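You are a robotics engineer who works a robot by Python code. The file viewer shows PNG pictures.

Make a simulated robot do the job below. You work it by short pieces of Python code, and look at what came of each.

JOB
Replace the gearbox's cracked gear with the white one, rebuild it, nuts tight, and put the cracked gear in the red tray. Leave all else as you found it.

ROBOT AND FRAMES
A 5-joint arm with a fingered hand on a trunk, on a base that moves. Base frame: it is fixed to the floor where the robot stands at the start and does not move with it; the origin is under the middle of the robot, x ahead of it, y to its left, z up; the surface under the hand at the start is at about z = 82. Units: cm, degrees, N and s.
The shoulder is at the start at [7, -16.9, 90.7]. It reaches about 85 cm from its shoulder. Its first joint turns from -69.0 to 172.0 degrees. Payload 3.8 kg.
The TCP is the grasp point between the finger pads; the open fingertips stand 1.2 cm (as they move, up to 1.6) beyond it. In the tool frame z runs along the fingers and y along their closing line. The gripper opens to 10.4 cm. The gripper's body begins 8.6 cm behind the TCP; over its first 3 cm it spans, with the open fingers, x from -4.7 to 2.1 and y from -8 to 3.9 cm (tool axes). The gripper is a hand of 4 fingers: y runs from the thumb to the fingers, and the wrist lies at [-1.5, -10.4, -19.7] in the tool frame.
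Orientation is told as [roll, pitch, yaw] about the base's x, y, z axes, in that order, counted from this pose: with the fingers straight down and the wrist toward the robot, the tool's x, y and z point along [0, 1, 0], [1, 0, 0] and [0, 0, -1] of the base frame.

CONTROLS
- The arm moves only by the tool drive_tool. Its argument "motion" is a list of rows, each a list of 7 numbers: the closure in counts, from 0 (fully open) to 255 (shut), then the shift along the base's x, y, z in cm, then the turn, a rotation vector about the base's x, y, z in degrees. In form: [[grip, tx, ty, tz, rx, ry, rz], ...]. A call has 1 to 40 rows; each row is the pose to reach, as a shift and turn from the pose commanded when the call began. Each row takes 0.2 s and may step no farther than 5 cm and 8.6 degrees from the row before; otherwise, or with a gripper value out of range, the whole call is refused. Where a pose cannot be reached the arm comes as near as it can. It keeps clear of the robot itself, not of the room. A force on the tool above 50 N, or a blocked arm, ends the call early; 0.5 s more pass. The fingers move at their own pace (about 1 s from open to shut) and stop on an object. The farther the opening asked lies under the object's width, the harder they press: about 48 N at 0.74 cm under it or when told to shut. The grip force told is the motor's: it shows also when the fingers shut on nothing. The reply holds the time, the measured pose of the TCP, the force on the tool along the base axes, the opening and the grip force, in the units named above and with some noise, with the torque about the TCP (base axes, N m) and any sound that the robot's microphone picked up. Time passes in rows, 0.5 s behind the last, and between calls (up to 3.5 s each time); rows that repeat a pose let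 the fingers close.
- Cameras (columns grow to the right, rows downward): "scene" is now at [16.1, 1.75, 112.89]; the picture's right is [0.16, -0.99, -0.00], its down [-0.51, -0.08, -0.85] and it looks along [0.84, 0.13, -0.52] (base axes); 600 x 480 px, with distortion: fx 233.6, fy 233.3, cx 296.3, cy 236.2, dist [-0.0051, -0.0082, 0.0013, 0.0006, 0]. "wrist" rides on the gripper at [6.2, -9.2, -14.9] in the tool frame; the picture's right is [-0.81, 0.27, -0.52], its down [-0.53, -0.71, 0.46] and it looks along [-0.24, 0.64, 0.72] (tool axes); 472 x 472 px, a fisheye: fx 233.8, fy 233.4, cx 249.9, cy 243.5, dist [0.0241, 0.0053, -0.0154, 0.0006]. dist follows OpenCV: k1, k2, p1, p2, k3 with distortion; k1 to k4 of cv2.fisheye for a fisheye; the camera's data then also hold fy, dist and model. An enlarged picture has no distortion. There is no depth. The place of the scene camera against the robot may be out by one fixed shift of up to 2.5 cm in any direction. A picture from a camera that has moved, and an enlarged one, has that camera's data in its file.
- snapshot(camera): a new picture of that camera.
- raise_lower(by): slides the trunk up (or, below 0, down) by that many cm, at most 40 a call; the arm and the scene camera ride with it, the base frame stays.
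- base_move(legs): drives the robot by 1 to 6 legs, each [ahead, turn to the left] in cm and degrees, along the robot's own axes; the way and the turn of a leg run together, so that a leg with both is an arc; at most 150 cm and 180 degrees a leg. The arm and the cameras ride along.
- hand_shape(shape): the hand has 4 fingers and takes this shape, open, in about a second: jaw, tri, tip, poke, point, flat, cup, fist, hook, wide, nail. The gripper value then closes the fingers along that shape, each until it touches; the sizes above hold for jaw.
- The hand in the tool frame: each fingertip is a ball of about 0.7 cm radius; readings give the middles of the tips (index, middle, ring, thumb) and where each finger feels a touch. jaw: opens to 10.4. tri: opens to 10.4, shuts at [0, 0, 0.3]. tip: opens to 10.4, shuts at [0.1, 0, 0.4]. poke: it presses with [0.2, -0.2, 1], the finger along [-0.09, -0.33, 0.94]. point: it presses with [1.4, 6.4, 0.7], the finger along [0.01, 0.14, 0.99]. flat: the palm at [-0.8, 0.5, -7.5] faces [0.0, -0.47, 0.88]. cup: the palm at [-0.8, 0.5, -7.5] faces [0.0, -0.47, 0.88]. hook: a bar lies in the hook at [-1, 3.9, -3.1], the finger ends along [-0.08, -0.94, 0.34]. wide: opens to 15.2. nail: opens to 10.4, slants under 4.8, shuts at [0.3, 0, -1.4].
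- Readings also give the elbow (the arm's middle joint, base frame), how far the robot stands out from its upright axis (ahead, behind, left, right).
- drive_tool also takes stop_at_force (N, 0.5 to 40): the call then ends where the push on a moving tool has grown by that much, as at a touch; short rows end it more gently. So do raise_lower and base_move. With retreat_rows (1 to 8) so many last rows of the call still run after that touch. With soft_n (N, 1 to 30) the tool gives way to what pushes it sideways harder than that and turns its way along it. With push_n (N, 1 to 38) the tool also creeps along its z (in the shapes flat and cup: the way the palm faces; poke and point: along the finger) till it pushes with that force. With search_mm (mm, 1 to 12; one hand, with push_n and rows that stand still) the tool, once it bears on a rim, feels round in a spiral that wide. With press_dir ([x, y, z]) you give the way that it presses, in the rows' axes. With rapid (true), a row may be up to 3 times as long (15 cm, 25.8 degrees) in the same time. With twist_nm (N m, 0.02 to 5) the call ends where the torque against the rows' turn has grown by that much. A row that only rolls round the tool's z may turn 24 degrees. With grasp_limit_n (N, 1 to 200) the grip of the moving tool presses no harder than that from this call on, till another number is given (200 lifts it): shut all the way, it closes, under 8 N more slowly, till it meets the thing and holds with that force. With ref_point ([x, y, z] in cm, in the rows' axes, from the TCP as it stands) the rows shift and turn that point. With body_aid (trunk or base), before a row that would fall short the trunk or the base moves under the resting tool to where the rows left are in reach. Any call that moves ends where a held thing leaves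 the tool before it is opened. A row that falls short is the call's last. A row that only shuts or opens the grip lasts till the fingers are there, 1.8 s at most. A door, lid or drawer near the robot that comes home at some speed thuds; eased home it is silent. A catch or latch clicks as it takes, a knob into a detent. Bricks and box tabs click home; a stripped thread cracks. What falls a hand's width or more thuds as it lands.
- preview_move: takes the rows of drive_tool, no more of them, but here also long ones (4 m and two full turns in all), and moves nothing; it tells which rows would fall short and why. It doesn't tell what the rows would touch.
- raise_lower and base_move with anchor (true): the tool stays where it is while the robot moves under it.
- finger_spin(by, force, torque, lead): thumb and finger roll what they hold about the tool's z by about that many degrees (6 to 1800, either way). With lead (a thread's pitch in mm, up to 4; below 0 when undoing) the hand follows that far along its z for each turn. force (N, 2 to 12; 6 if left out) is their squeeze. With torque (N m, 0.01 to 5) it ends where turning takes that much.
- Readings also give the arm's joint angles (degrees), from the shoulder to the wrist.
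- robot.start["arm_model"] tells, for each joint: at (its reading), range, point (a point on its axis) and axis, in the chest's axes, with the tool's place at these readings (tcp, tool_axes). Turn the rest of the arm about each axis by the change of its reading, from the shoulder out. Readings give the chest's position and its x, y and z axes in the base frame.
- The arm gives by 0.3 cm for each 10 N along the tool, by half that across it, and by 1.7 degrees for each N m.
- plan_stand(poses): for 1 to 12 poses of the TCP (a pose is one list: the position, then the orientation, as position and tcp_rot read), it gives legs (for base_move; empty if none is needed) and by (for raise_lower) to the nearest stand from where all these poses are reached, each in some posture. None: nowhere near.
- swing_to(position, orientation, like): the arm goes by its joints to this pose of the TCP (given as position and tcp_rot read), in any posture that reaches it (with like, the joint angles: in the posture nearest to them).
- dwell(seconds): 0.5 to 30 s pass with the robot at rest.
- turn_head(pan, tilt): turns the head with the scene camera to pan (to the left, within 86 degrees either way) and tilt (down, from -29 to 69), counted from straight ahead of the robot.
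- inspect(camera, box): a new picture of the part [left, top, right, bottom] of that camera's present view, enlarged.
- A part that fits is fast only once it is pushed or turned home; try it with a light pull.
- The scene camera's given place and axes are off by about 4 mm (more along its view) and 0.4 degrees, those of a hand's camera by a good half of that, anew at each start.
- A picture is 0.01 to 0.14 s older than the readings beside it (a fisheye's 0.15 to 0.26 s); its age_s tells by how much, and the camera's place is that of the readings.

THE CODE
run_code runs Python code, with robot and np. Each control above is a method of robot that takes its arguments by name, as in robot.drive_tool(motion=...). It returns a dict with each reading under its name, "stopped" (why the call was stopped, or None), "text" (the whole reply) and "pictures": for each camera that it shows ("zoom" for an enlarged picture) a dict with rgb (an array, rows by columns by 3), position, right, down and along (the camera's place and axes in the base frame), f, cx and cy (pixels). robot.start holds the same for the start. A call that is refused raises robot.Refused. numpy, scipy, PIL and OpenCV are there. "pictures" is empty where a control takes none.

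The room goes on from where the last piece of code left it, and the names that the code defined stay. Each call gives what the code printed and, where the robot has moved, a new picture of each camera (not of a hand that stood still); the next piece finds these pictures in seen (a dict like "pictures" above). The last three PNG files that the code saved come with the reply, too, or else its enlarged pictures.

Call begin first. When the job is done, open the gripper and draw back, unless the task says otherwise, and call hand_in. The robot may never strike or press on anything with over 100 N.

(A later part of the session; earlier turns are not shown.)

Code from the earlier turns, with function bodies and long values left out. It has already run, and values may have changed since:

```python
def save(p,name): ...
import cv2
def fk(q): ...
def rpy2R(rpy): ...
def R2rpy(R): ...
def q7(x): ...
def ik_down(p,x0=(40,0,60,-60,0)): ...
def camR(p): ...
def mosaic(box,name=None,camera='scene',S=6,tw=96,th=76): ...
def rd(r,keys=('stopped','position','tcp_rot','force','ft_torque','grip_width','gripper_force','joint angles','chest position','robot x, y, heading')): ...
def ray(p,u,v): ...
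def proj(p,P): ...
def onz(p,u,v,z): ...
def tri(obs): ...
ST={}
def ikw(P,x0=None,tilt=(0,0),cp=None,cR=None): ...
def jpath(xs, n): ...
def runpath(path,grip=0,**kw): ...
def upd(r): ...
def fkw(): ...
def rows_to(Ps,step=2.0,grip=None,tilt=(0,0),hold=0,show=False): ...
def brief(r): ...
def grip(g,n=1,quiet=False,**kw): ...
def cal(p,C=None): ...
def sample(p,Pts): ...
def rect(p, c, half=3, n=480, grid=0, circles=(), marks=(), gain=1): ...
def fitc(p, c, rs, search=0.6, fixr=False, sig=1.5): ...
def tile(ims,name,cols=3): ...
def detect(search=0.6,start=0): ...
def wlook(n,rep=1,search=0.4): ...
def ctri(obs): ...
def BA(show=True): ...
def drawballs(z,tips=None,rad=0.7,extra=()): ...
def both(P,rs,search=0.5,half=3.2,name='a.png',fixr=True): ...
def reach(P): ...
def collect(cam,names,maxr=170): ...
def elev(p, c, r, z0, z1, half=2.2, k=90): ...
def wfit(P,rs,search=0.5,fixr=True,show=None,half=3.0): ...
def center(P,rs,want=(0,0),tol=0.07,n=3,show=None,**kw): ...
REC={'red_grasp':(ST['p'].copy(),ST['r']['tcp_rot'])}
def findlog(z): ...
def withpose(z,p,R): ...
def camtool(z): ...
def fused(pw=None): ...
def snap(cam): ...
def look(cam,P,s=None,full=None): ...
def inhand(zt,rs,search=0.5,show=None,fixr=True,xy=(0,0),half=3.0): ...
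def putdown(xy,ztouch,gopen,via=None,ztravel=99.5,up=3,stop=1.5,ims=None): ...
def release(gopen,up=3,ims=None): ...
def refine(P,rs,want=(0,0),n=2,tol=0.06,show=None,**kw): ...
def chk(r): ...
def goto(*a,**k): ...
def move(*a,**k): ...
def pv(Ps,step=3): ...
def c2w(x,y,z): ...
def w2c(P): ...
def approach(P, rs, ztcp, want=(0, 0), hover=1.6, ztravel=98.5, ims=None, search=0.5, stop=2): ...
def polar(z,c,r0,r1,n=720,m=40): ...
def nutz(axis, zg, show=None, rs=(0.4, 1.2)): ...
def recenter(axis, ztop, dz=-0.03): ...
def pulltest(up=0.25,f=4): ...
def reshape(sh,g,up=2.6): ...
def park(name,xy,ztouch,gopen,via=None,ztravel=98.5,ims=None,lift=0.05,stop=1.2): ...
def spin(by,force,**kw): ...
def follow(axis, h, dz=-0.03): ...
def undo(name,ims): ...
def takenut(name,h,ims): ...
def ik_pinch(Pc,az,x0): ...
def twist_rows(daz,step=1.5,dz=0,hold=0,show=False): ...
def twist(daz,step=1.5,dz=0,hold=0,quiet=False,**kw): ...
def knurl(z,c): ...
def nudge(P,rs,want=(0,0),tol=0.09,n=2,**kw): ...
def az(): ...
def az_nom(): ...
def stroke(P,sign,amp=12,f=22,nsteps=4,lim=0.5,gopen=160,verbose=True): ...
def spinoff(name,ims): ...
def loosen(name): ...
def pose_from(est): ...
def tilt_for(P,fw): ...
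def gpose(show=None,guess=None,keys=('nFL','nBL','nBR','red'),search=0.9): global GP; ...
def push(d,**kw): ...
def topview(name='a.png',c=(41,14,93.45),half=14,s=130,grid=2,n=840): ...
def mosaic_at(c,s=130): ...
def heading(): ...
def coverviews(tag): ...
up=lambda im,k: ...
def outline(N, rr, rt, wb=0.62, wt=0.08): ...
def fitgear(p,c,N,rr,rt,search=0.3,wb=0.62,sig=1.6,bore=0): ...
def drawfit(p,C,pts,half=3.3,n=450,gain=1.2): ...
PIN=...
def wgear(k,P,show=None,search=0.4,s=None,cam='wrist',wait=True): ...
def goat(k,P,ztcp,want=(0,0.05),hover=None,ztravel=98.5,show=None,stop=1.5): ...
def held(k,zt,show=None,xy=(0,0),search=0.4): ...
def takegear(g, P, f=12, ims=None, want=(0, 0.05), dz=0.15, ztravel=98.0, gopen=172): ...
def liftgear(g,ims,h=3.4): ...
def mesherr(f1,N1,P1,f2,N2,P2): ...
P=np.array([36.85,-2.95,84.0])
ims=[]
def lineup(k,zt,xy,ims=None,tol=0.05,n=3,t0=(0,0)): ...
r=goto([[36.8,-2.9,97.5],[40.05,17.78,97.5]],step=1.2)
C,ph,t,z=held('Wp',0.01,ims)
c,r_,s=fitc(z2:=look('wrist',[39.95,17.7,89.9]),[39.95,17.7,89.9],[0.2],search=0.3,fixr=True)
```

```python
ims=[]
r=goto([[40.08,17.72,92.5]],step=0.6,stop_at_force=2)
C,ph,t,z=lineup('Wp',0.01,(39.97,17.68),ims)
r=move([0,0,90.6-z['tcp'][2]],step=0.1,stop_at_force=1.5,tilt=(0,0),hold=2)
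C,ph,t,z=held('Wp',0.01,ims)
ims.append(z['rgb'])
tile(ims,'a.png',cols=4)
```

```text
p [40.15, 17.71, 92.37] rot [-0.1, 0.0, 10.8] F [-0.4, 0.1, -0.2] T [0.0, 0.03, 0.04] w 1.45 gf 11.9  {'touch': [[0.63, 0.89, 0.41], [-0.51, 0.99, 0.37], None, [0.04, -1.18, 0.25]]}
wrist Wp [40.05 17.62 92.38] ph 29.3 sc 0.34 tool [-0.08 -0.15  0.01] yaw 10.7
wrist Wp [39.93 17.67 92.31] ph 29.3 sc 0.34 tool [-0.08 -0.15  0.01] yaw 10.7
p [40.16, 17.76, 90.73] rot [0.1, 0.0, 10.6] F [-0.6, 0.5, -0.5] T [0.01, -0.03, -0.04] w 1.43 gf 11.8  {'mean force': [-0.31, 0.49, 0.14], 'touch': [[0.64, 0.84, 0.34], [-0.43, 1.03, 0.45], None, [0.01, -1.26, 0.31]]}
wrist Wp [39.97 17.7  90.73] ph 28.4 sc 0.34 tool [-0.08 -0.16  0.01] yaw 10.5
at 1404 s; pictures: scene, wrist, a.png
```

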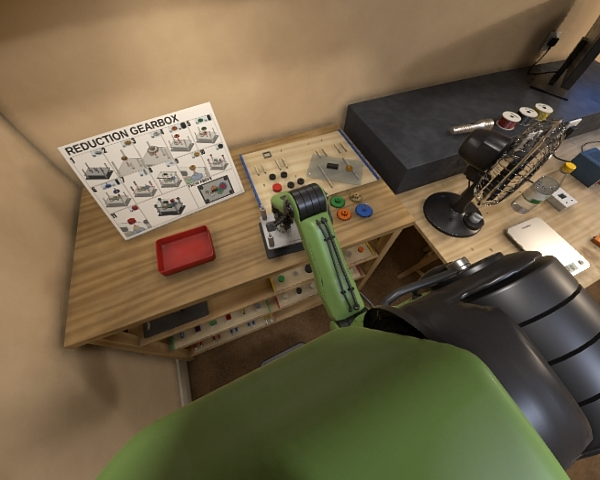

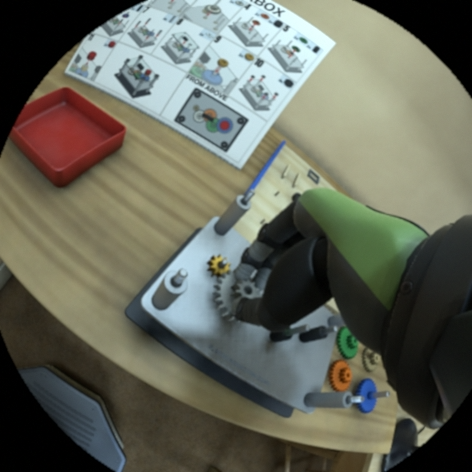

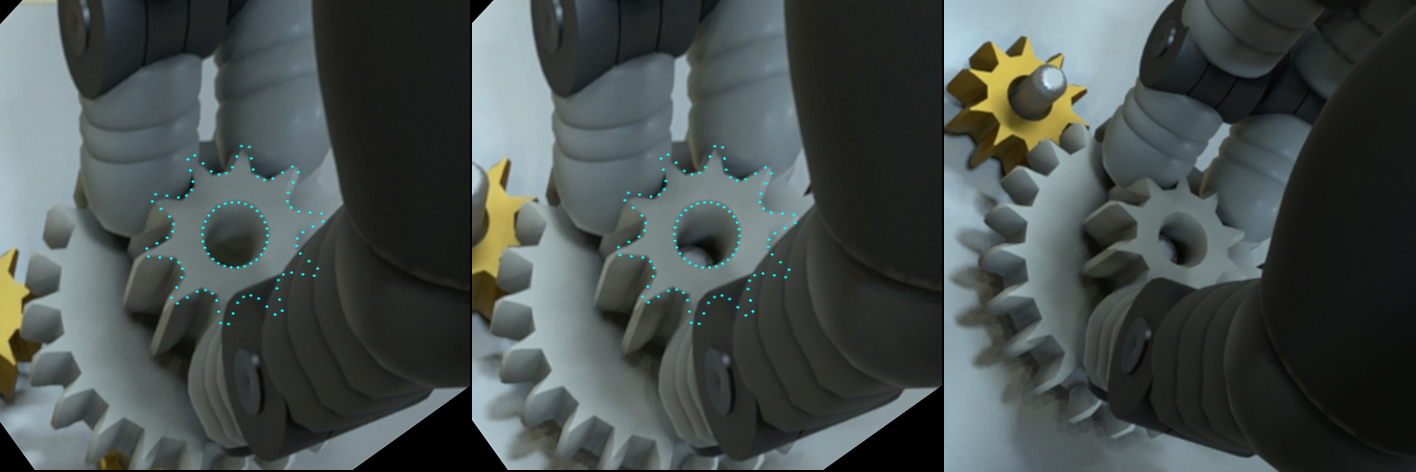

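```python
ims=[]
r=move([0,0,89.0-z['tcp'][2]],step=0.08,stop_at_force=1.8,tilt=(0,0),hold=2)
C,ph,t,z=held('Wp',0.01,ims)
ims.append(z['rgb'])
tile(ims,'a.png',cols=4)
```

```text
p [39.99, 17.83, 89.35] rot [0.0, 0.0, 10.6] F [-0.2, 0.5, 1.2] T [-0.01, -0.01, 0.02] w 1.37 gf 12.2 STOP:stopped in row 21: the force on the tool changed by as much as was asked; the commanded pose now lies on the row's line, as far along as the tool got {'touch': [[0.72, 0.87, 0.4], [-0.55, 1.03, 0.22], None, [0.1, -1.17, 0.28]], 'stopped in row 21': "the force on the tool changed by as much as was asked; the commanded pose now lies on the row's line, as far along as the tool got"}
wrist Wp [39.89 17.72 89.28] ph 28.7 sc 0.34 tool [-0.04 -0.16  0.01] yaw 10.5
at 1409 s; pictures: scene, wrist, a.png
```

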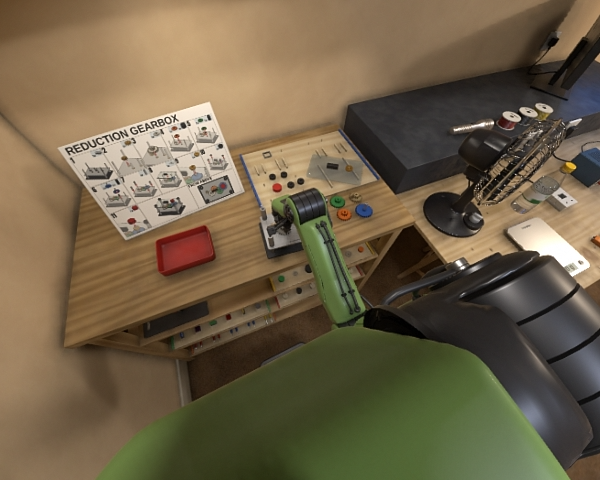

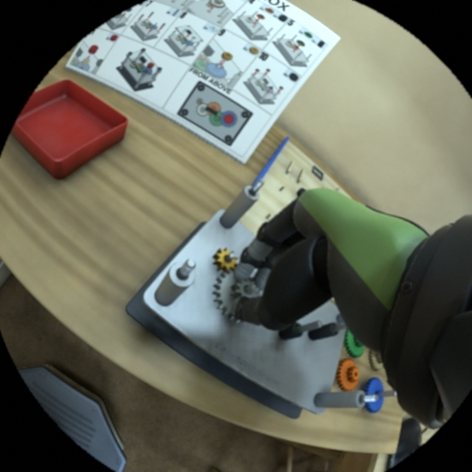

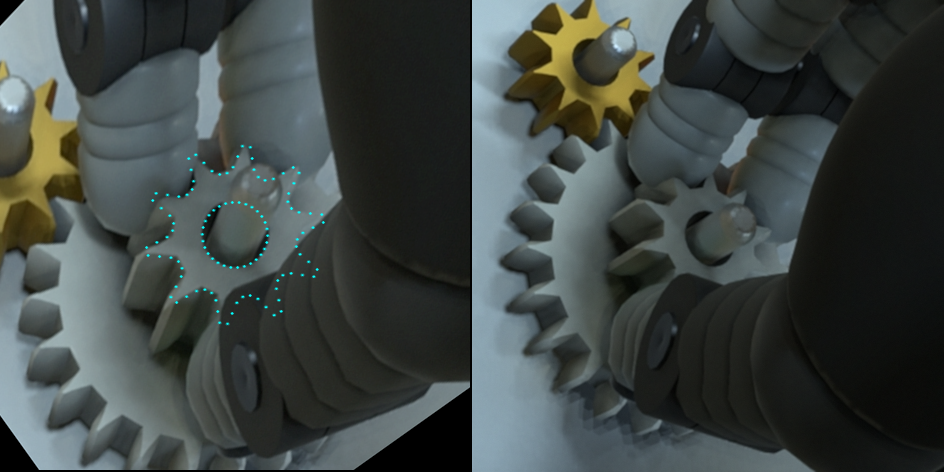

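```python
ims=[]
move([0,0,0.04],quiet=True,tilt=(0,0))
REC['W_put']=release(183,up=3,ims=None)
r=goto([[40,17.7,97.5],[43.5,-4.1,97.5]],step=2,quiet=True)
upd(robot.dwell(seconds=0.5))
PH={}
C,PH['Y'],t,z=wgear('Yp',[*PIN['Y'],88.03],ims,cam='scene',s=40,wait=False)
C,PH['Ww'],t,z=wgear('Ww',[*PIN['W'],87.87],ims,cam='scene',s=50,wait=False)
C,PH['Wp'],t,z=wgear('Wp',[*PIN['W'],89.03],ims,cam='scene',s=50,wait=False)
print(mesherr(PH['Y'],10,PIN['Y'],PH['Ww'],22,PIN['W']))
C,ph,t,z=wgear('Op',[43.48,-4.09,84.0],ims,wait=False)
C,ph2,t,z=wgear('Ow',[C[0],C[1],82.85],ims,wait=False)
tile(ims,'a.png',cols=3)
```

```text
p [39.99, 17.83, 89.33] rot [0.1, 0.0, 10.6] F [0.3, -0.2, 0.2] T [-0.03, 0.02, 0.02] w 3.09 gf 0.1  {'mean force': [-0.21, -0.03, 0.67]}
p [40.2, 17.83, 92.29] rot [0.1, 0.0, 10.6] F [0.2, 0.5, -0.3] T [0.0, -0.03, 0.04] w 3.06 gf 0.0  
scene Yp [41.81 20.31 88.03] ph 7.2 sc 0.54 tool [ 15.72 -18.87   9.52] yaw -46.7
scene Ww [40.05 17.57 87.87] ph 7.7 sc 0.42 tool [ 12.55 -18.08   9.69] yaw -46.7
scene Wp [40.01 17.58 89.03] ph 11.2 sc 0.40 tool [ 12.53 -18.12   8.53] yaw -46.7
54.94801002282702
wrist Op [43.5 -4.1 84. ] ph 21.2 sc 0.40 tool [ 0.23  0.06 13.62] yaw -46.7
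wrist Ow [43.51 -4.11 82.85] ph 8.8 sc 0.39 tool [ 0.23  0.07 14.77] yaw -46.7
at 1417 s; pictures: scene, wrist, a.png
```

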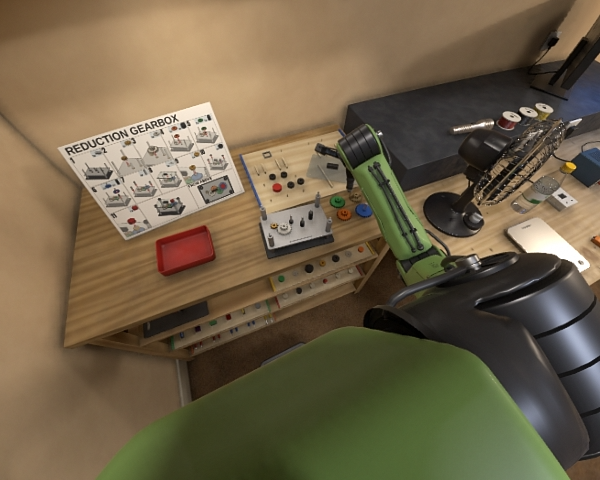

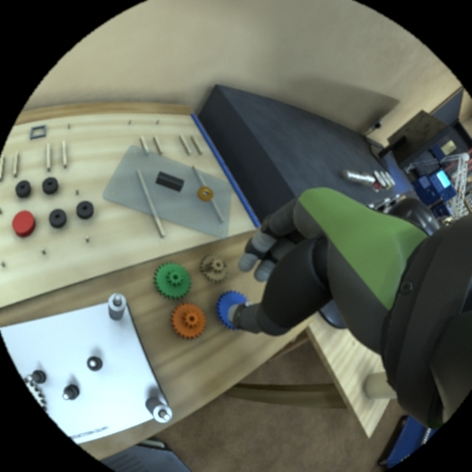

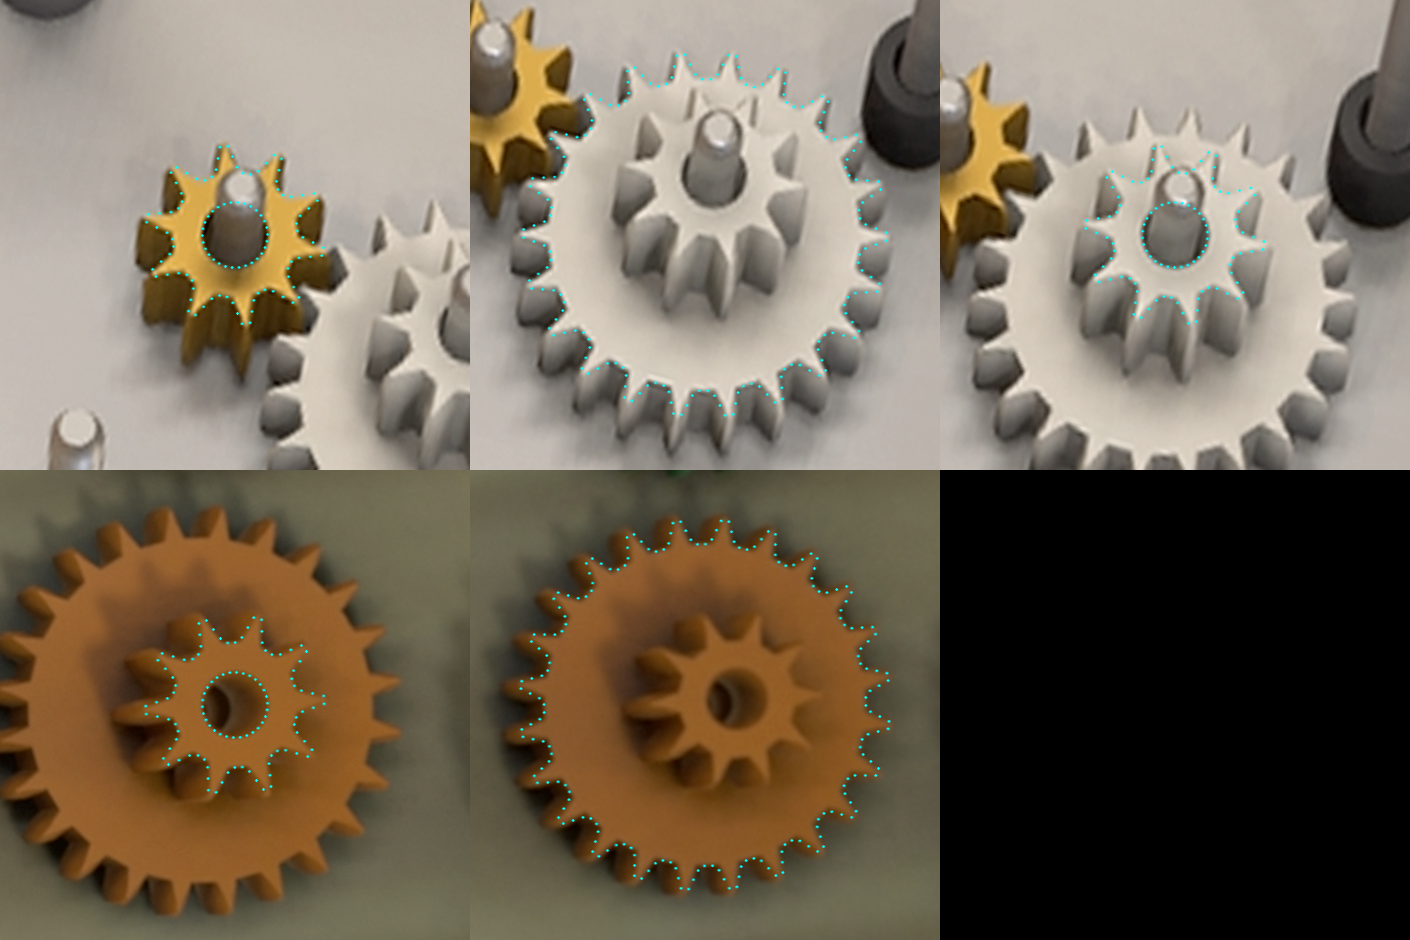

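```python
def takegear2(g,P,ims,ztcp=84.03,f=12,ztravel=None):
    P=np.array(P,float); grip(172,quiet=True)
    C,ph,t,z=goat(g+'p',P,ztcp,ztravel=ztravel,stop=1.2)
    print('tcp',z['tcp'])
    if z['tcp'][2]>ztcp+0.07 and not ST['r']['stopped']:
        r=move([0,0,ztcp-z['tcp'][2]],step=0.08,stop_at_force=1.2,tilt=(0,0)); print(fused()[0])
    r=grip(255,n=5,grasp_limit_n=f); print(r['fingertips'])
    C,ph,t,z=wgear(g+'p',P,ims); REC[g+'2_grasp']=(z['tcp'],z['tR'],t,ph); zt=t[2]
    r=move([0,0,0.6],step=0.1,stop_at_force=3,tilt=(0,0),hold=2); held(g+'p',zt)
    r=upd(robot.dwell(seconds=2.5)); brief(r); C,ph,t,z=held(g+'p',zt,ims)
    return zt,ph,R2rpy(z['tR'])[2]
ims=[]
zt,ph,yaw=takegear2('O',[43.48,-4.09,84.0],ims)
x,t_,R,_=ikw(np.array([42.0,14.92,91])); yd=R2rpy(R)[2]
dph=(ph-21.2+18)%36-18
print('dph',dph,'mesh err',mesherr(PH['Wp'],10,PIN['W'],8.8+dph+yd-yaw,24,PIN['O']))
tile(ims,'a.png',cols=3)
```

```text
wrist Op [43.47 -4.1  84.  ] ph 21.2 sc 0.38 tool [0.01 0.03 2.23] yaw -36.6
p [43.52, -4.17, 83.99] rot [0.2, 0.0, -34.5] F [0.5, -0.4, 0.5] T [-0.01, 0.0, -0.01] w 3.34 gf 0.1 STOP:stopped in row 12: the force on the tool changed by as much as was asked; the commanded pose now lies on the row's line, as far along as the tool got {'touch': [None, [-0.7, 2.18, 1.23], None, None], 'stopped in row 12': "the force on the tool changed by as much as was asked; the commanded pose now lies on the row's line, as far along as the tool got"}
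wrist Op [43.49 -4.11 84.  ] ph 21.2 sc 0.37 tool [ 0.03 -0.03 -0.03] yaw -34.5
tcp [43.5  -4.15 83.97]
p [43.5, -4.16, 84.02] rot [0.2, 0.0, -34.5] F [-0.5, 0.4, 0.5] T [0.0, 0.01, -0.01] w 2.03 gf 8.6  {'mean force': [-0.18, 0.22, 0.94], 'touch': [[0.71, 0.95, 0.44], [-0.53, 1.2, 0.33], None, [0.17, -1.06, 0.34]]}
[[0.91, 1.35, 0.47], [-0.83, 1.72, 0.33], [-2.55, -0.67, -6.07], [-0.19, -1.43, 0.12]]
wrist Op [43.48 -4.24 84.  ] ph 20.6 sc 0.37 tool [-0.1   0.06  0.  ] yaw -34.5
p [43.46, -4.1, 84.63] rot [0.0, 0.0, -34.6] F [0.5, -0.5, 0.5] T [0.0, -0.02, 0.04] w 1.83 gf 8.2  {'mean force': [-0.22, -0.23, 0.07], 'touch': [[0.67, 0.97, 0.42], [-0.4, 1.32, 0.31], None, [0.18, -1.07, 0.29]]}
wrist Op [43.46 -4.23 84.57] ph 21.4 sc 0.37 tool [-0.09  0.06  0.  ] yaw -34.6
p [43.44, -4.1, 84.62] rot [0.0, 0.0, -34.6] F [0.3, -0.7, -0.3] T [-0.02, 0.0, 0.0] w 1.97 gf 8.0  {'mean force': [0.11, -0.12, -0.24], 'touch': [[0.73, 0.97, 0.32], [-0.51, 1.2, 0.24], None, [0.16, -1.2, 0.27]]}
wrist Op [43.4  -4.2  84.57] ph 18.8 sc 0.37 tool [-0.1   0.01  0.  ] yaw -34.6
dph -2.4243911839327694 mesh err -43.03101898557543
at 1431 s; pictures: scene, wrist, a.png
```

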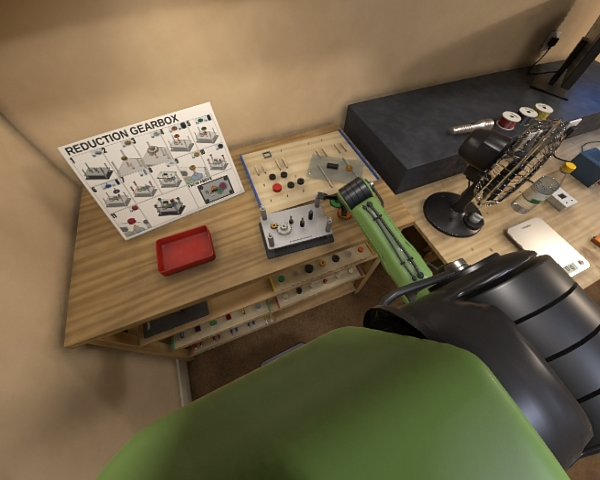

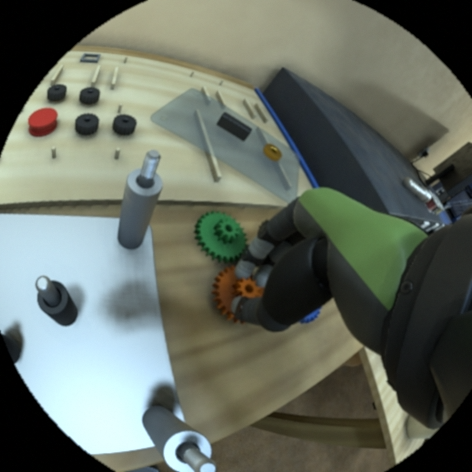

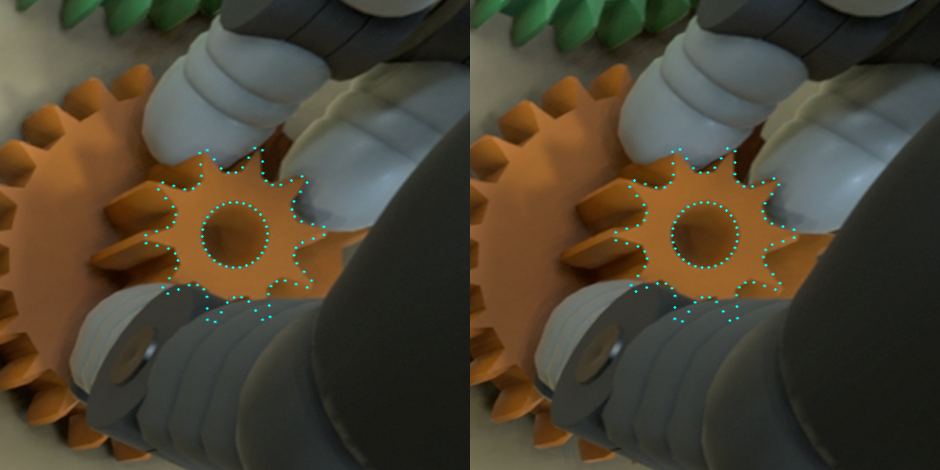

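```python
ims=[]
for i in range(3):
    r=grip(255,n=10,grasp_limit_n=12); print(r['fingertips']); C,ph,t,z=held('Op',0.0,ims)
yaw=R2rpy(z['tR'])[2]
dph=(ph-21.2+18)%36-18
print('dph',dph,'mesh err',mesherr(PH['Wp'],10,PIN['W'],8.8+dph+yd-yaw,24,PIN['O']))
tile(ims,'a.png',cols=3)
```

```text
p [43.44, -4.1, 84.62] rot [0.0, 0.0, -34.6] F [0.1, -0.4, -1.2] T [0.02, -0.02, 0.03] w 1.69 gf 8.8  {'mean force': [0.16, 0.04, -0.19], 'touch': [[0.68, 1.03, 0.43], [-0.48, 1.23, 0.29], None, [0.17, -1.05, 0.3]]}
[[0.87, 1.33, 0.38], [-0.87, 1.57, 0.33], [-2.5, -0.36, -6.58], [0.02, -1.45, 0.31]]
wrist Op [43.42 -4.2  84.57] ph 20.0 sc 0.37 tool [-0.09  0.03  0.  ] yaw -34.6
p [43.44, -4.1, 84.62] rot [0.0, 0.0, -34.6] F [0.6, 0.1, -1.0] T [0.0, -0.01, -0.02] w 1.9 gf 8.6  {'mean force': [0.09, -0.11, -0.21], 'touch': [[0.7, 0.86, 0.45], [-0.54, 1.21, 0.22], None, [0.15, -1.08, 0.18]]}
[[0.87, 1.33, 0.38], [-0.92, 1.55, 0.24], [-2.5, -0.36, -6.58], [-0.06, -1.63, 0.23]]
wrist Op [43.42 -4.2  84.57] ph 21.1 sc 0.37 tool [-0.09  0.03  0.  ] yaw -34.6
p [43.44, -4.1, 84.62] rot [0.0, 0.0, -34.6] F [0.1, -0.2, -1.4] T [0.0, 0.02, 0.02] w 1.81 gf 8.6  {'mean force': [0.09, -0.18, -0.33], 'touch': [[0.74, 0.87, 0.37], [-0.47, 1.18, 0.37], None, [0.07, -1.12, 0.31]]}
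[[0.75, 1.25, 0.32], [-0.92, 1.55, 0.24], [-2.5, -0.36, -6.58], [-0.05, -1.59, 0.26]]
wrist Op [43.4  -4.2  84.57] ph 19.4 sc 0.37 tool [-0.1   0.01  0.  ] yaw -34.6
dph -1.767435302051549 mesh err -27.264077820425882
at 1439 s; pictures: scene, wrist, a.png
```

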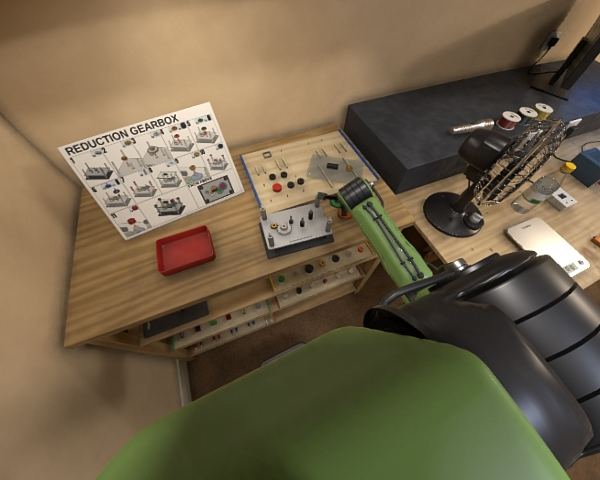

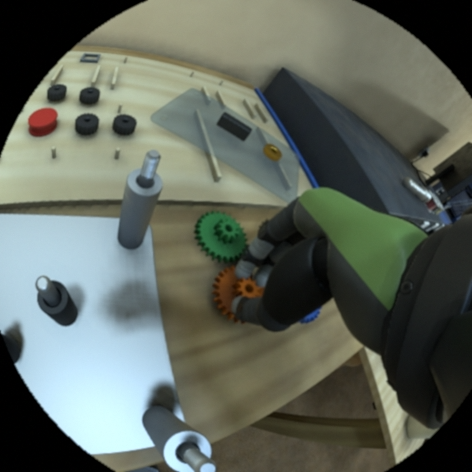

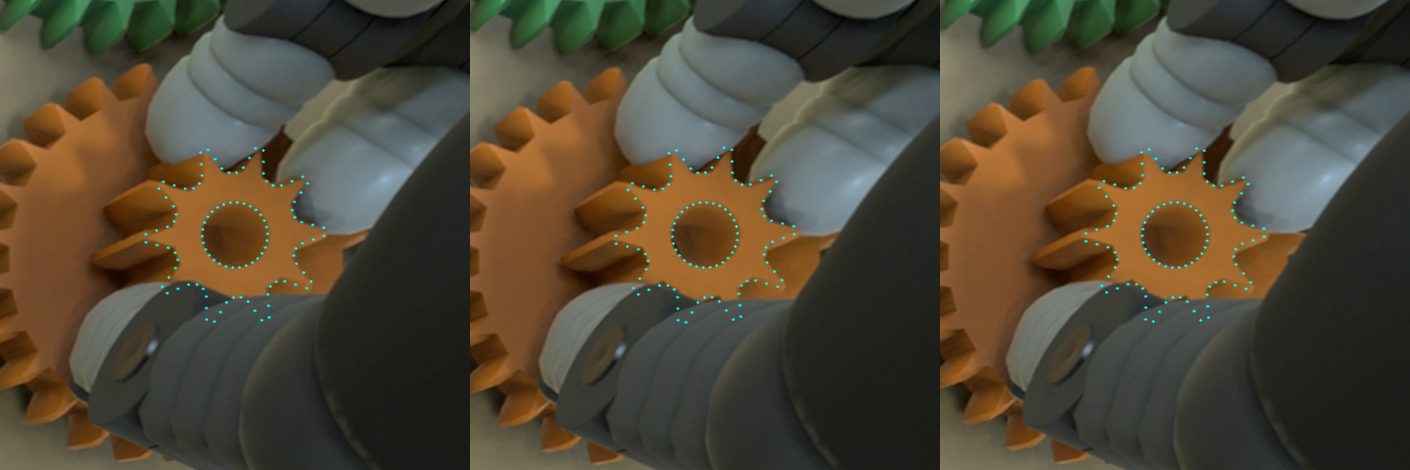

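```python
def carry_to(k,zt,xy,zpin,ims,ztravel=97.5):
    p=ST['p']
    r=goto([[p[0],p[1],p[2]+3]],step=0.5,quiet=True)
    if r['stopped']: brief(r); raise Exception('stop')
    C,ph,t,z=held(k,zt)
    x,t_,R,_=ikw(np.array([xy[0],xy[1],zpin+2.5])); off=R@np.array([t[0],t[1],0]); tgt=np.array(xy)-off[:2]
    r=goto([[p[0],p[1],ztravel],[tgt[0],tgt[1],ztravel]],step=1.2)
    if r['stopped']: raise Exception('stop')
    C,ph,t,z=held(k,zt,ims)
    P=[xy[0],xy[1],zpin]; z2=look('wrist',P); c,r_,s=fitc(z2,P,[0.2],search=0.3,fixr=True); print('pin',c,s)
    ims.append(rect(z2,P,half=3,n=470,marks=[tuple(xy)]))
    return tgt
ims=[]
tgt=carry_to('Op',0.0,(42.0,14.92),90.9,ims,ztravel=98.3)
tile(ims,'a.png',cols=3)
```

```text
wrist Op [43.41 -4.22 87.54] ph 17.0 sc 0.40 tool [-0.12 -0.   -0.  ] yaw -38.1
p [41.96, 15.02, 98.33] rot [0.0, -0.2, 3.2] F [0.7, -0.6, -0.8] T [0.0, 0.01, 0.01] w 1.82 gf 8.6  {'touch': [[0.7, 0.89, 0.41], [-0.5, 1.21, 0.2], None, [-0.05, -1.03, 0.3]]}
wrist Op [42.01 14.91 98.27] ph 22.5 sc 0.41 tool [-0.12  0.   -0.  ] yaw 3.2
pin [42.08 14.89 90.9 ] 0.40116019691934834
at 1447 s; pictures: scene, wrist, a.png
```

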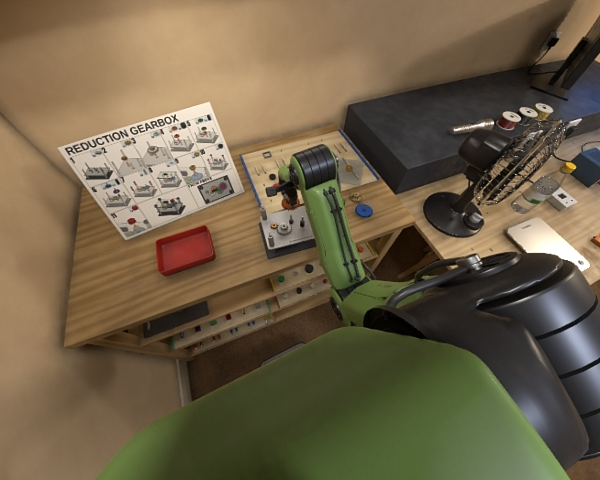

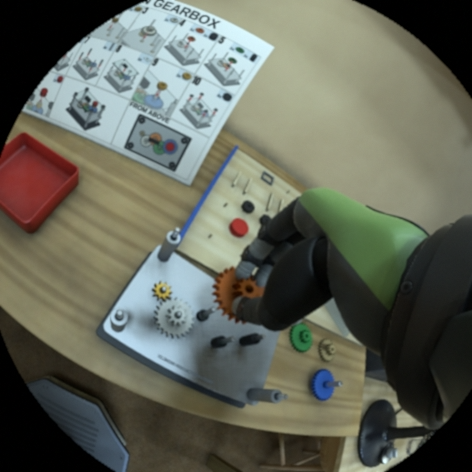

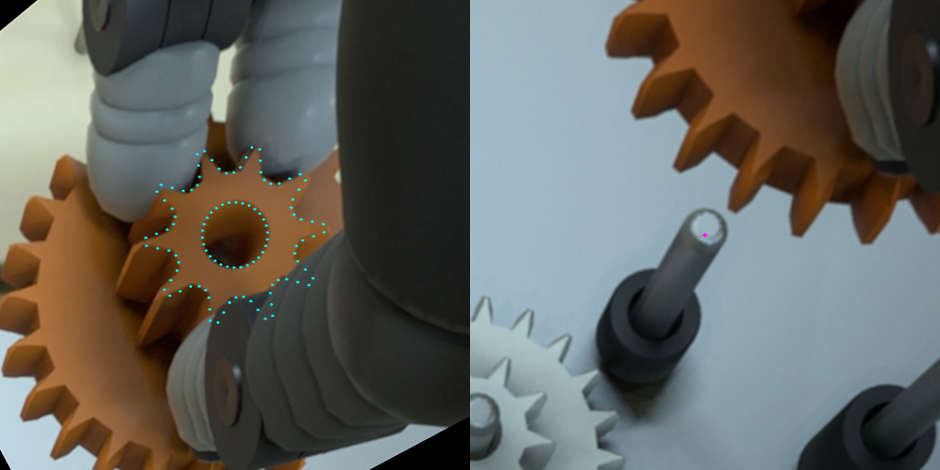

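```python
def slide_on(k,zt,xy,tgt,zpin,zseat,ims):
    r=goto([[tgt[0],tgt[1],zpin+2.6+zt]],step=0.6,stop_at_force=2)
    if r['stopped']: return False
    C,ph,t,z=lineup(k,zt,xy,ims)
    r=move([0,0,zpin+0.8+zt-z['tcp'][2]],step=0.1,stop_at_force=1.5,tilt=(0,0),hold=2)
    C,ph,t,z=held(k,zt,ims)
    if r['stopped']: return False
    r=move([0,0,zseat-0.2+zt-z['tcp'][2]],step=0.08,stop_at_force=1.8,tilt=(0,0),hold=2)
    C,ph,t,z=held(k,zt,ims); ims.append(z['rgb'])
    return C[2]
ims=[]
print(slide_on('Op',0.0,(42.03,14.90),tgt,90.9,90.18,ims))
tile(ims,'a.png',cols=4)
```

```text
p [42.04, 15.02, 93.49] rot [0.2, 0.1, 3.6] F [0.8, -0.4, 0.1] T [0.02, 0.01, 0.02] w 1.78 gf 8.6  {'touch': [[0.68, 0.91, 0.36], [-0.5, 1.28, 0.14], None, [0.06, -1.12, 0.31]]}
wrist Op [41.94 14.96 93.51] ph 21.8 sc 0.39 tool [-0.11 -0.01 -0.  ] yaw 3.7
wrist Op [42.01 14.97 93.46] ph 21.8 sc 0.40 tool [-0.11 -0.01  0.  ] yaw 3.7
wrist Op [42.11 14.84 93.47] ph 21.8 sc 0.39 tool [-0.11 -0.01  0.  ] yaw 3.7
wrist Op [41.91 14.84 93.51] ph 21.8 sc 0.39 tool [-0.11 -0.01  0.  ] yaw 3.7
p [42.03, 14.99, 92.88] rot [0.0, 0.1, 3.7] F [-0.9, 1.0, -0.7] T [0.0, 0.0, -0.01] w 1.68 gf 8.9 STOP:stopped in row 8: the force on the tool changed by as much as was asked; the commanded pose now lies on the row's line, as far along as the tool got {'touch': [[0.78, 0.85, 0.38], [-0.57, 1.24, 0.32], None, [0.17, -1.02, 0.3]], 'stopped in row 8': "the force on the tool changed by as much as was asked; the commanded pose now lies on the row's line, as far along as the tool got"}
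wrist Op [41.96 14.88 92.89] ph 21.4 sc 0.39 tool [-0.1  -0.02  0.  ] yaw 3.7
False
at 1456 s; pictures: scene, wrist, a.png
```

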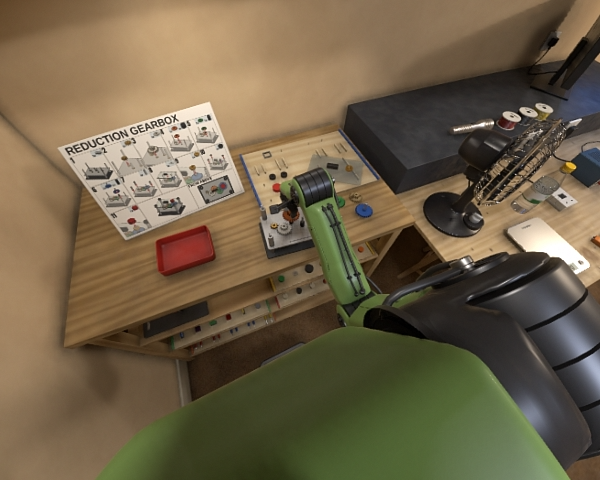

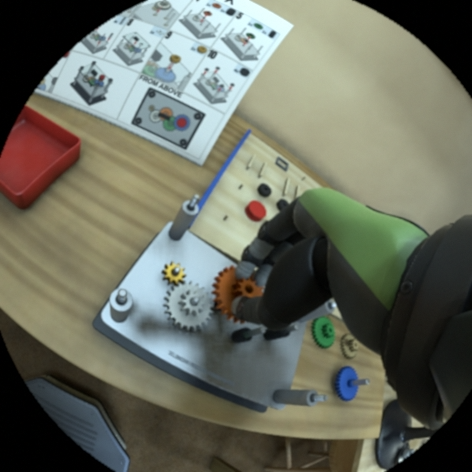

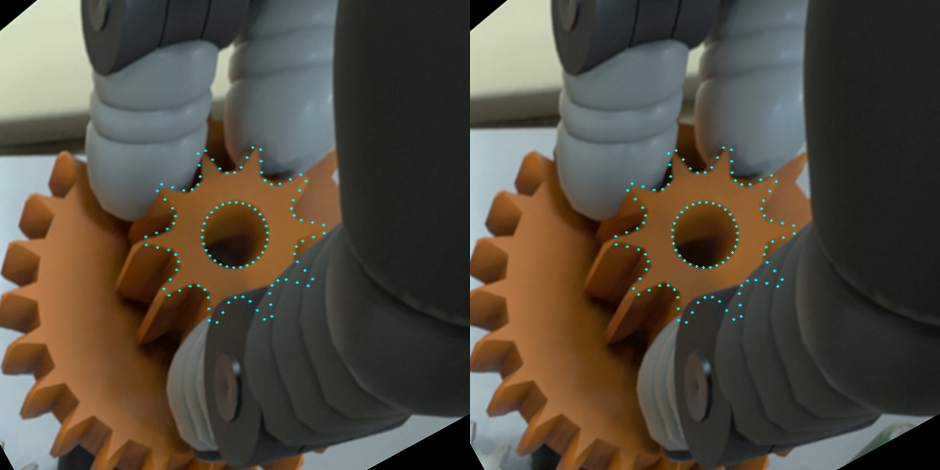

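```python
ims=[]
r=upd(robot.dwell(seconds=1.5)); brief(r)
C,ph,t,z=held('Op',0.0)
r=move([[0.06,0.02,0],[0.06,0.02,91.7-z['tcp'][2]]],step=0.08,stop_at_force=2.0,tilt=(0,0),hold=2)
C,ph,t,z=held('Op',0.0,ims); ims.append(z['rgb'])
tile(ims,'a.png',cols=4)
```

```text
p [42.04, 14.98, 92.88] rot [0.0, 0.1, 3.7] F [-0.2, 0.9, -0.1] T [0.02, -0.03, -0.01] w 1.68 gf 7.9  {'mean force': [-0.14, 0.02, -0.21], 'touch': [[0.72, 0.86, 0.44], [-0.55, 1.14, 0.29], None, [0.12, -1.12, 0.23]]}
wrist Op [41.96 14.87 92.89] ph 21.3 sc 0.39 tool [-0.1  -0.02  0.  ] yaw 3.7
p [42.06, 15.04, 92.91] rot [0.0, 0.1, 3.7] F [-0.2, -0.9, 0.5] T [-0.01, 0.02, 0.03] w 1.5 gf 9.4 STOP:stopped in row 3: the force on the tool changed by as much as was asked; the commanded pose now lies on the row's line, as far along as the tool got {'touch': [[0.85, 0.91, 0.49], [-0.5, 1.16, 0.22], None, [0.14, -1.14, 0.39]], 'stopped in row 3': "the force on the tool changed by as much as was asked; the commanded pose now lies on the row's line, as far along as the tool got"}
wrist Op [42.02 14.96 92.9 ] ph 24.5 sc 0.38 tool [-0.04  0.01 -0.  ] yaw 3.7
at 1459 s; pictures: scene, wrist, a.png
```

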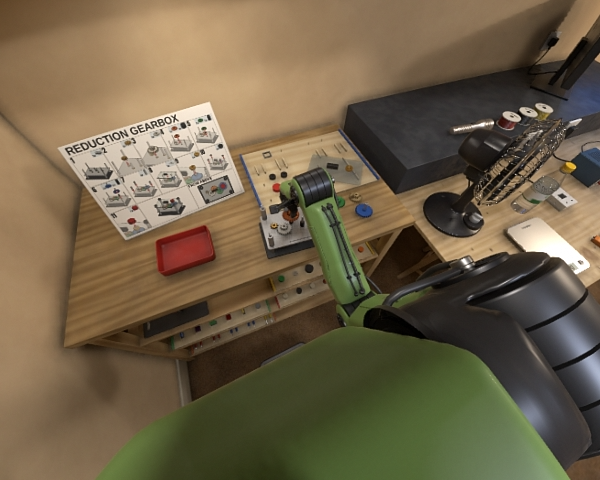

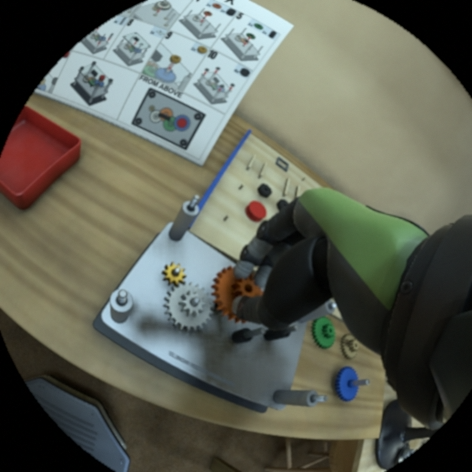

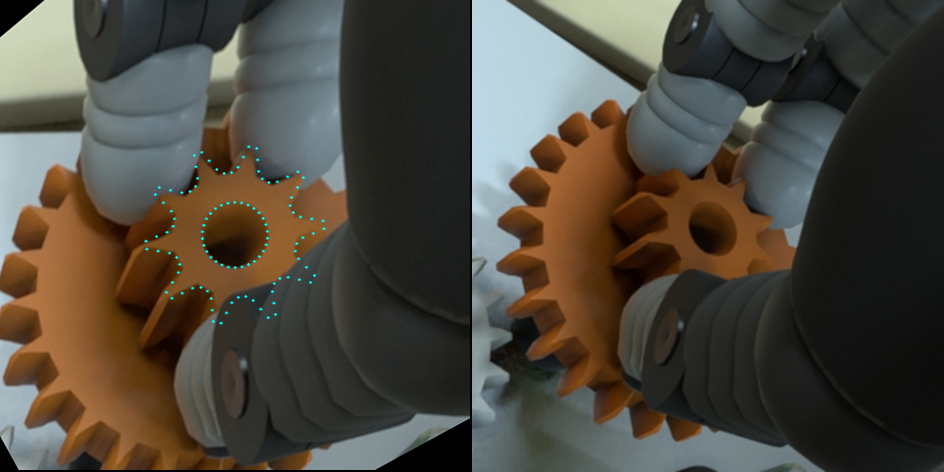

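```python
ims=[]
r=move([0,0,0.3],step=0.1,tilt=(0,0),hold=2)
C,ph,t,z=held('Op',0.0,ims)
for dz in (1.16,1.96):
    C2,ph2,t2,z2=held('Ow',dz,ims,xy=t[:2],search=0.25)
zz=look('scene',C-[0,0,1.5],s=45); ims.append(rect(zz,C-[0,0,1.16+0.15],half=3.2,n=470,circles=[(C[0],C[1]-0.08,2.53)],gain=1.3)); ims.append(cv2.resize(zz['rgb'],(470,376)))
tile(ims,'a.png',cols=3)
```

```text
p [42.04, 14.98, 93.31] rot [0.0, 0.1, 3.7] F [0.0, 0.2, 0.5] T [0.02, -0.02, 0.04] w 1.55 gf 8.6  {'mean force': [0.17, -0.2, -0.63], 'touch': [[0.83, 1.01, 0.47], [-0.48, 1.19, 0.36], None, [0.13, -1.0, 0.33]]}
wrist Op [42.06 15.01 93.22] ph 22.1 sc 0.37 tool [-0.01  0.02 -0.  ] yaw 3.7
wrist Ow [41.74 15.21 92.06] ph 2.1 sc 0.29 tool [ 0.21 -0.28  1.16] yaw 3.7
wrist Ow [42.16 15.03 91.26] ph 2.8 sc 0.26 tool [0.01 0.12 1.96] yaw 3.7
at 1462 s; pictures: scene, wrist, a.png
```

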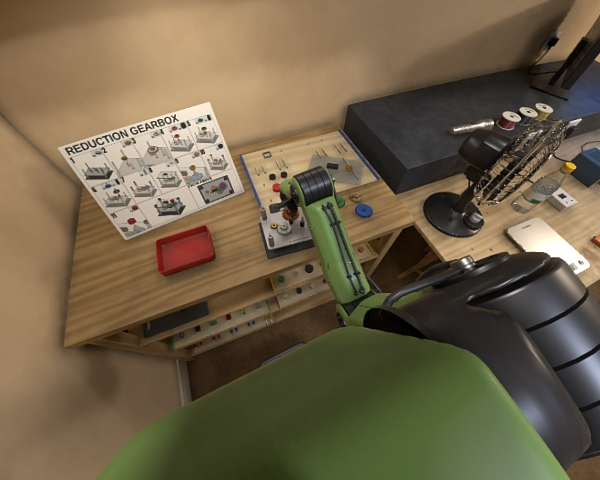

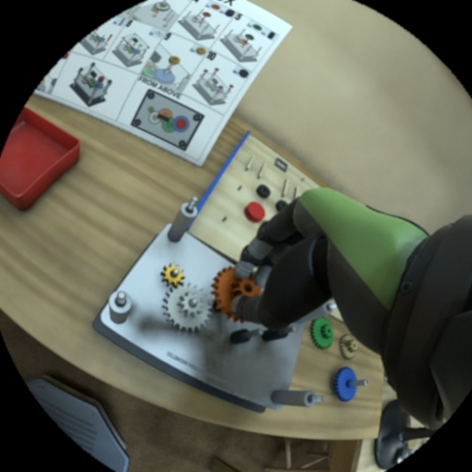

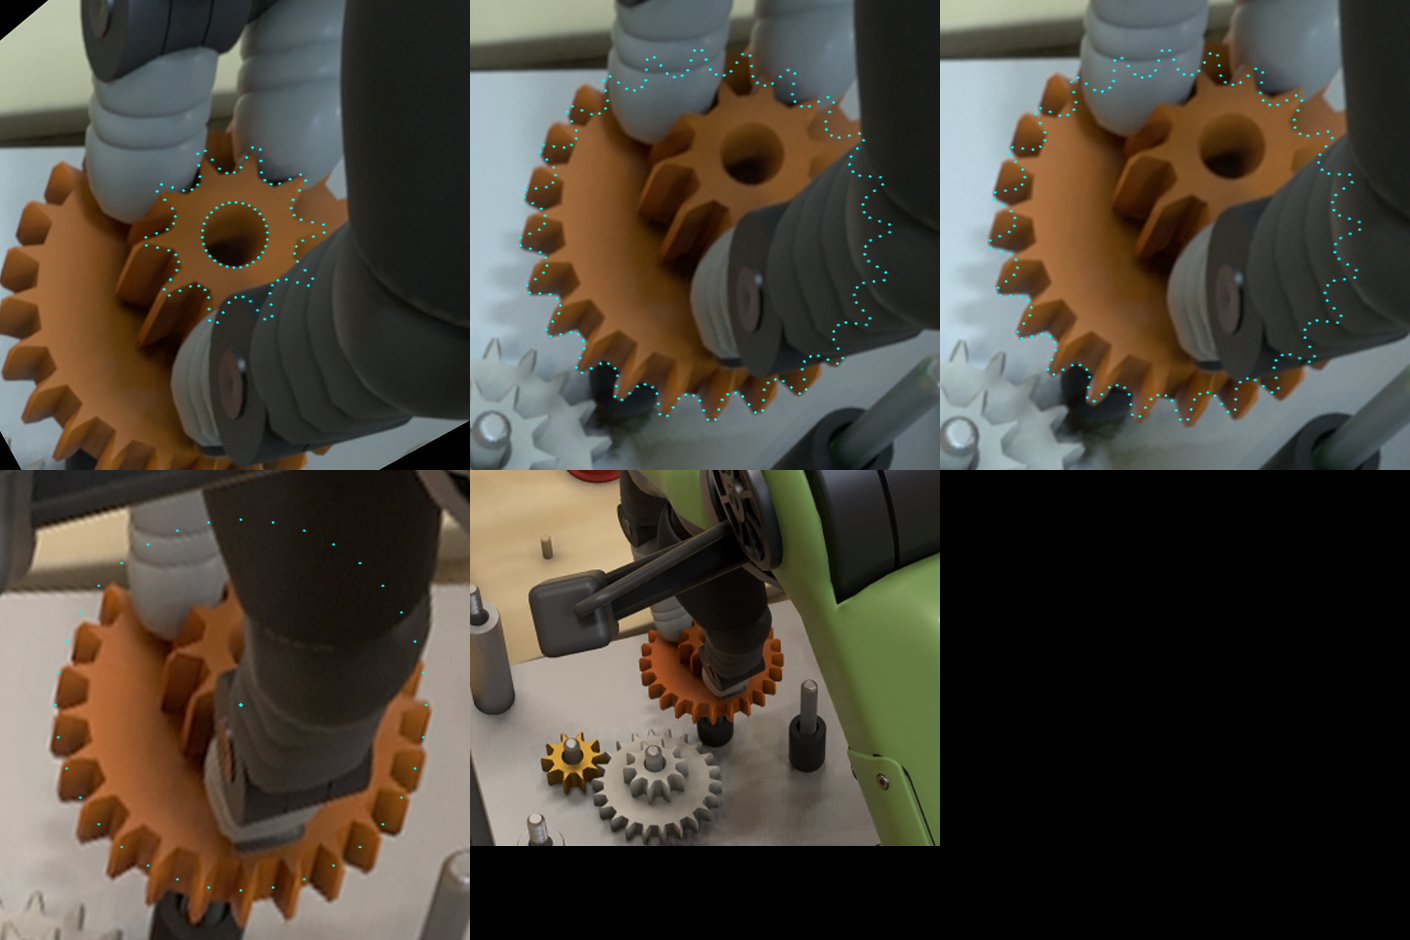

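```python
ims=[]
r=move([-0.05,-0.10,0],quiet=True,tilt=(0,0))
C,ph,t,z=held('Op',0.0)
r=move([0,0,91.7-z['tcp'][2]],step=0.06,stop_at_force=2.5,tilt=(0,0),hold=2)
r=upd(robot.dwell(seconds=1.0)); brief(r)
C,ph,t,z=held('Op',0.0,ims); ims.append(z['rgb'])
tile(ims,'a.png',cols=4)
```

```text
wrist Op [41.88 14.95 93.18] ph 22.0 sc 0.37 tool [-0.01  0.02 -0.  ] yaw 3.6
p [42.08, 15.02, 91.72] rot [0.0, 0.1, 3.8] F [-0.3, 1.3, 0.0] T [0.03, -0.03, 0.01] w 1.45 gf 8.0  {'mean force': [-0.47, 0.19, 0.02], 'touch': [[0.65, 0.95, 0.37], [-0.33, 1.22, 0.34], None, [0.08, -1.1, 0.27]]}
p [42.08, 15.01, 91.72] rot [0.0, 0.1, 3.8] F [-0.6, 0.7, -0.3] T [0.05, 0.0, -0.03] w 1.45 gf 8.2  {'mean force': [-0.27, 0.31, -0.17], 'touch': [[0.76, 0.92, 0.38], [-0.38, 1.05, 0.27], None, [0.1, -1.11, 0.21]]}
wrist Op [41.97 14.97 91.69] ph 22.6 sc 0.36 tool [-0.02 -0.08  0.  ] yaw 3.7
at 1470 s; pictures: scene, wrist, a.png
```

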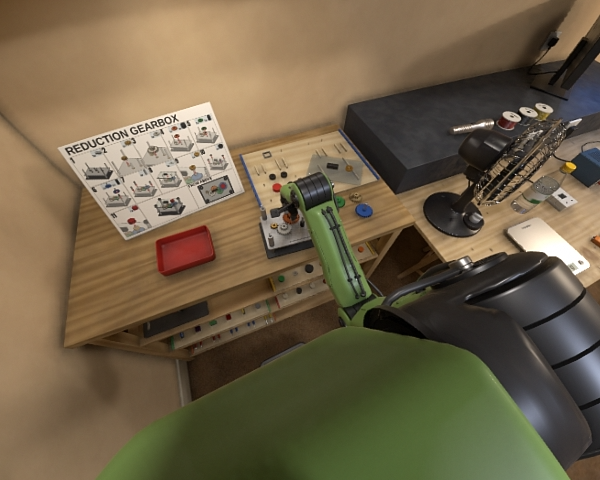

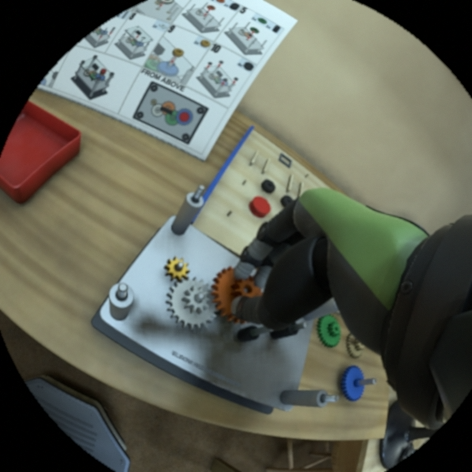

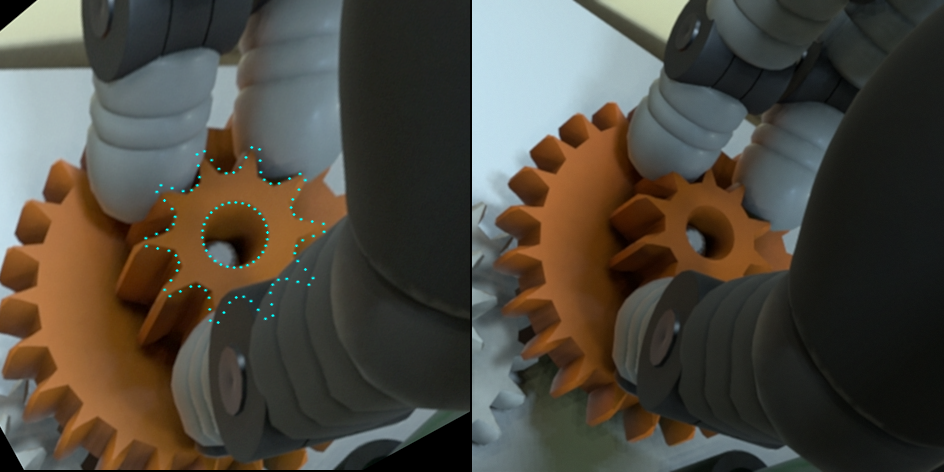

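```python
ims=[]
r=move([-0.03,0.02,90.0-z['tcp'][2]],step=0.07,stop_at_force=2.2,tilt=(0,0),hold=2)
r=upd(robot.dwell(seconds=1.0)); brief(r)
C,ph,t,z=held('Op',0.0,ims); ims.append(z['rgb'])
tile(ims,'a.png',cols=4)
```

```text
p [41.99, 14.98, 90.29] rot [0.1, 0.1, 3.9] F [-0.1, 1.6, 0.4] T [0.02, 0.01, 0.01] w 1.56 gf 10.6 STOP:stopped in row 24: the force on the tool changed by as much as was asked; the commanded pose now lies on the row's line, as far along as the tool got {'touch': [[0.61, 0.99, 0.41], [-0.51, 1.05, 0.36], None, [0.04, -1.17, 0.25]], 'stopped in row 24': "the force on the tool changed by as much as was asked; the commanded pose now lies on the row's line, as far along as the tool got"}
p [41.99, 14.96, 90.3] rot [0.1, -0.1, 3.8] F [-0.2, 1.1, 0.5] T [0.0, 0.0, -0.01] w 1.58 gf 8.4  {'mean force': [-0.2, 0.23, 0.76], 'touch': [[0.64, 0.91, 0.37], [-0.38, 1.19, 0.29], None, [0.04, -1.09, 0.34]]}
wrist Op [41.9  14.93 90.28] ph 22.1 sc 0.33 tool [-0.03 -0.06 -0.  ] yaw 3.8
at 1477 s; pictures: scene, wrist, a.png
```

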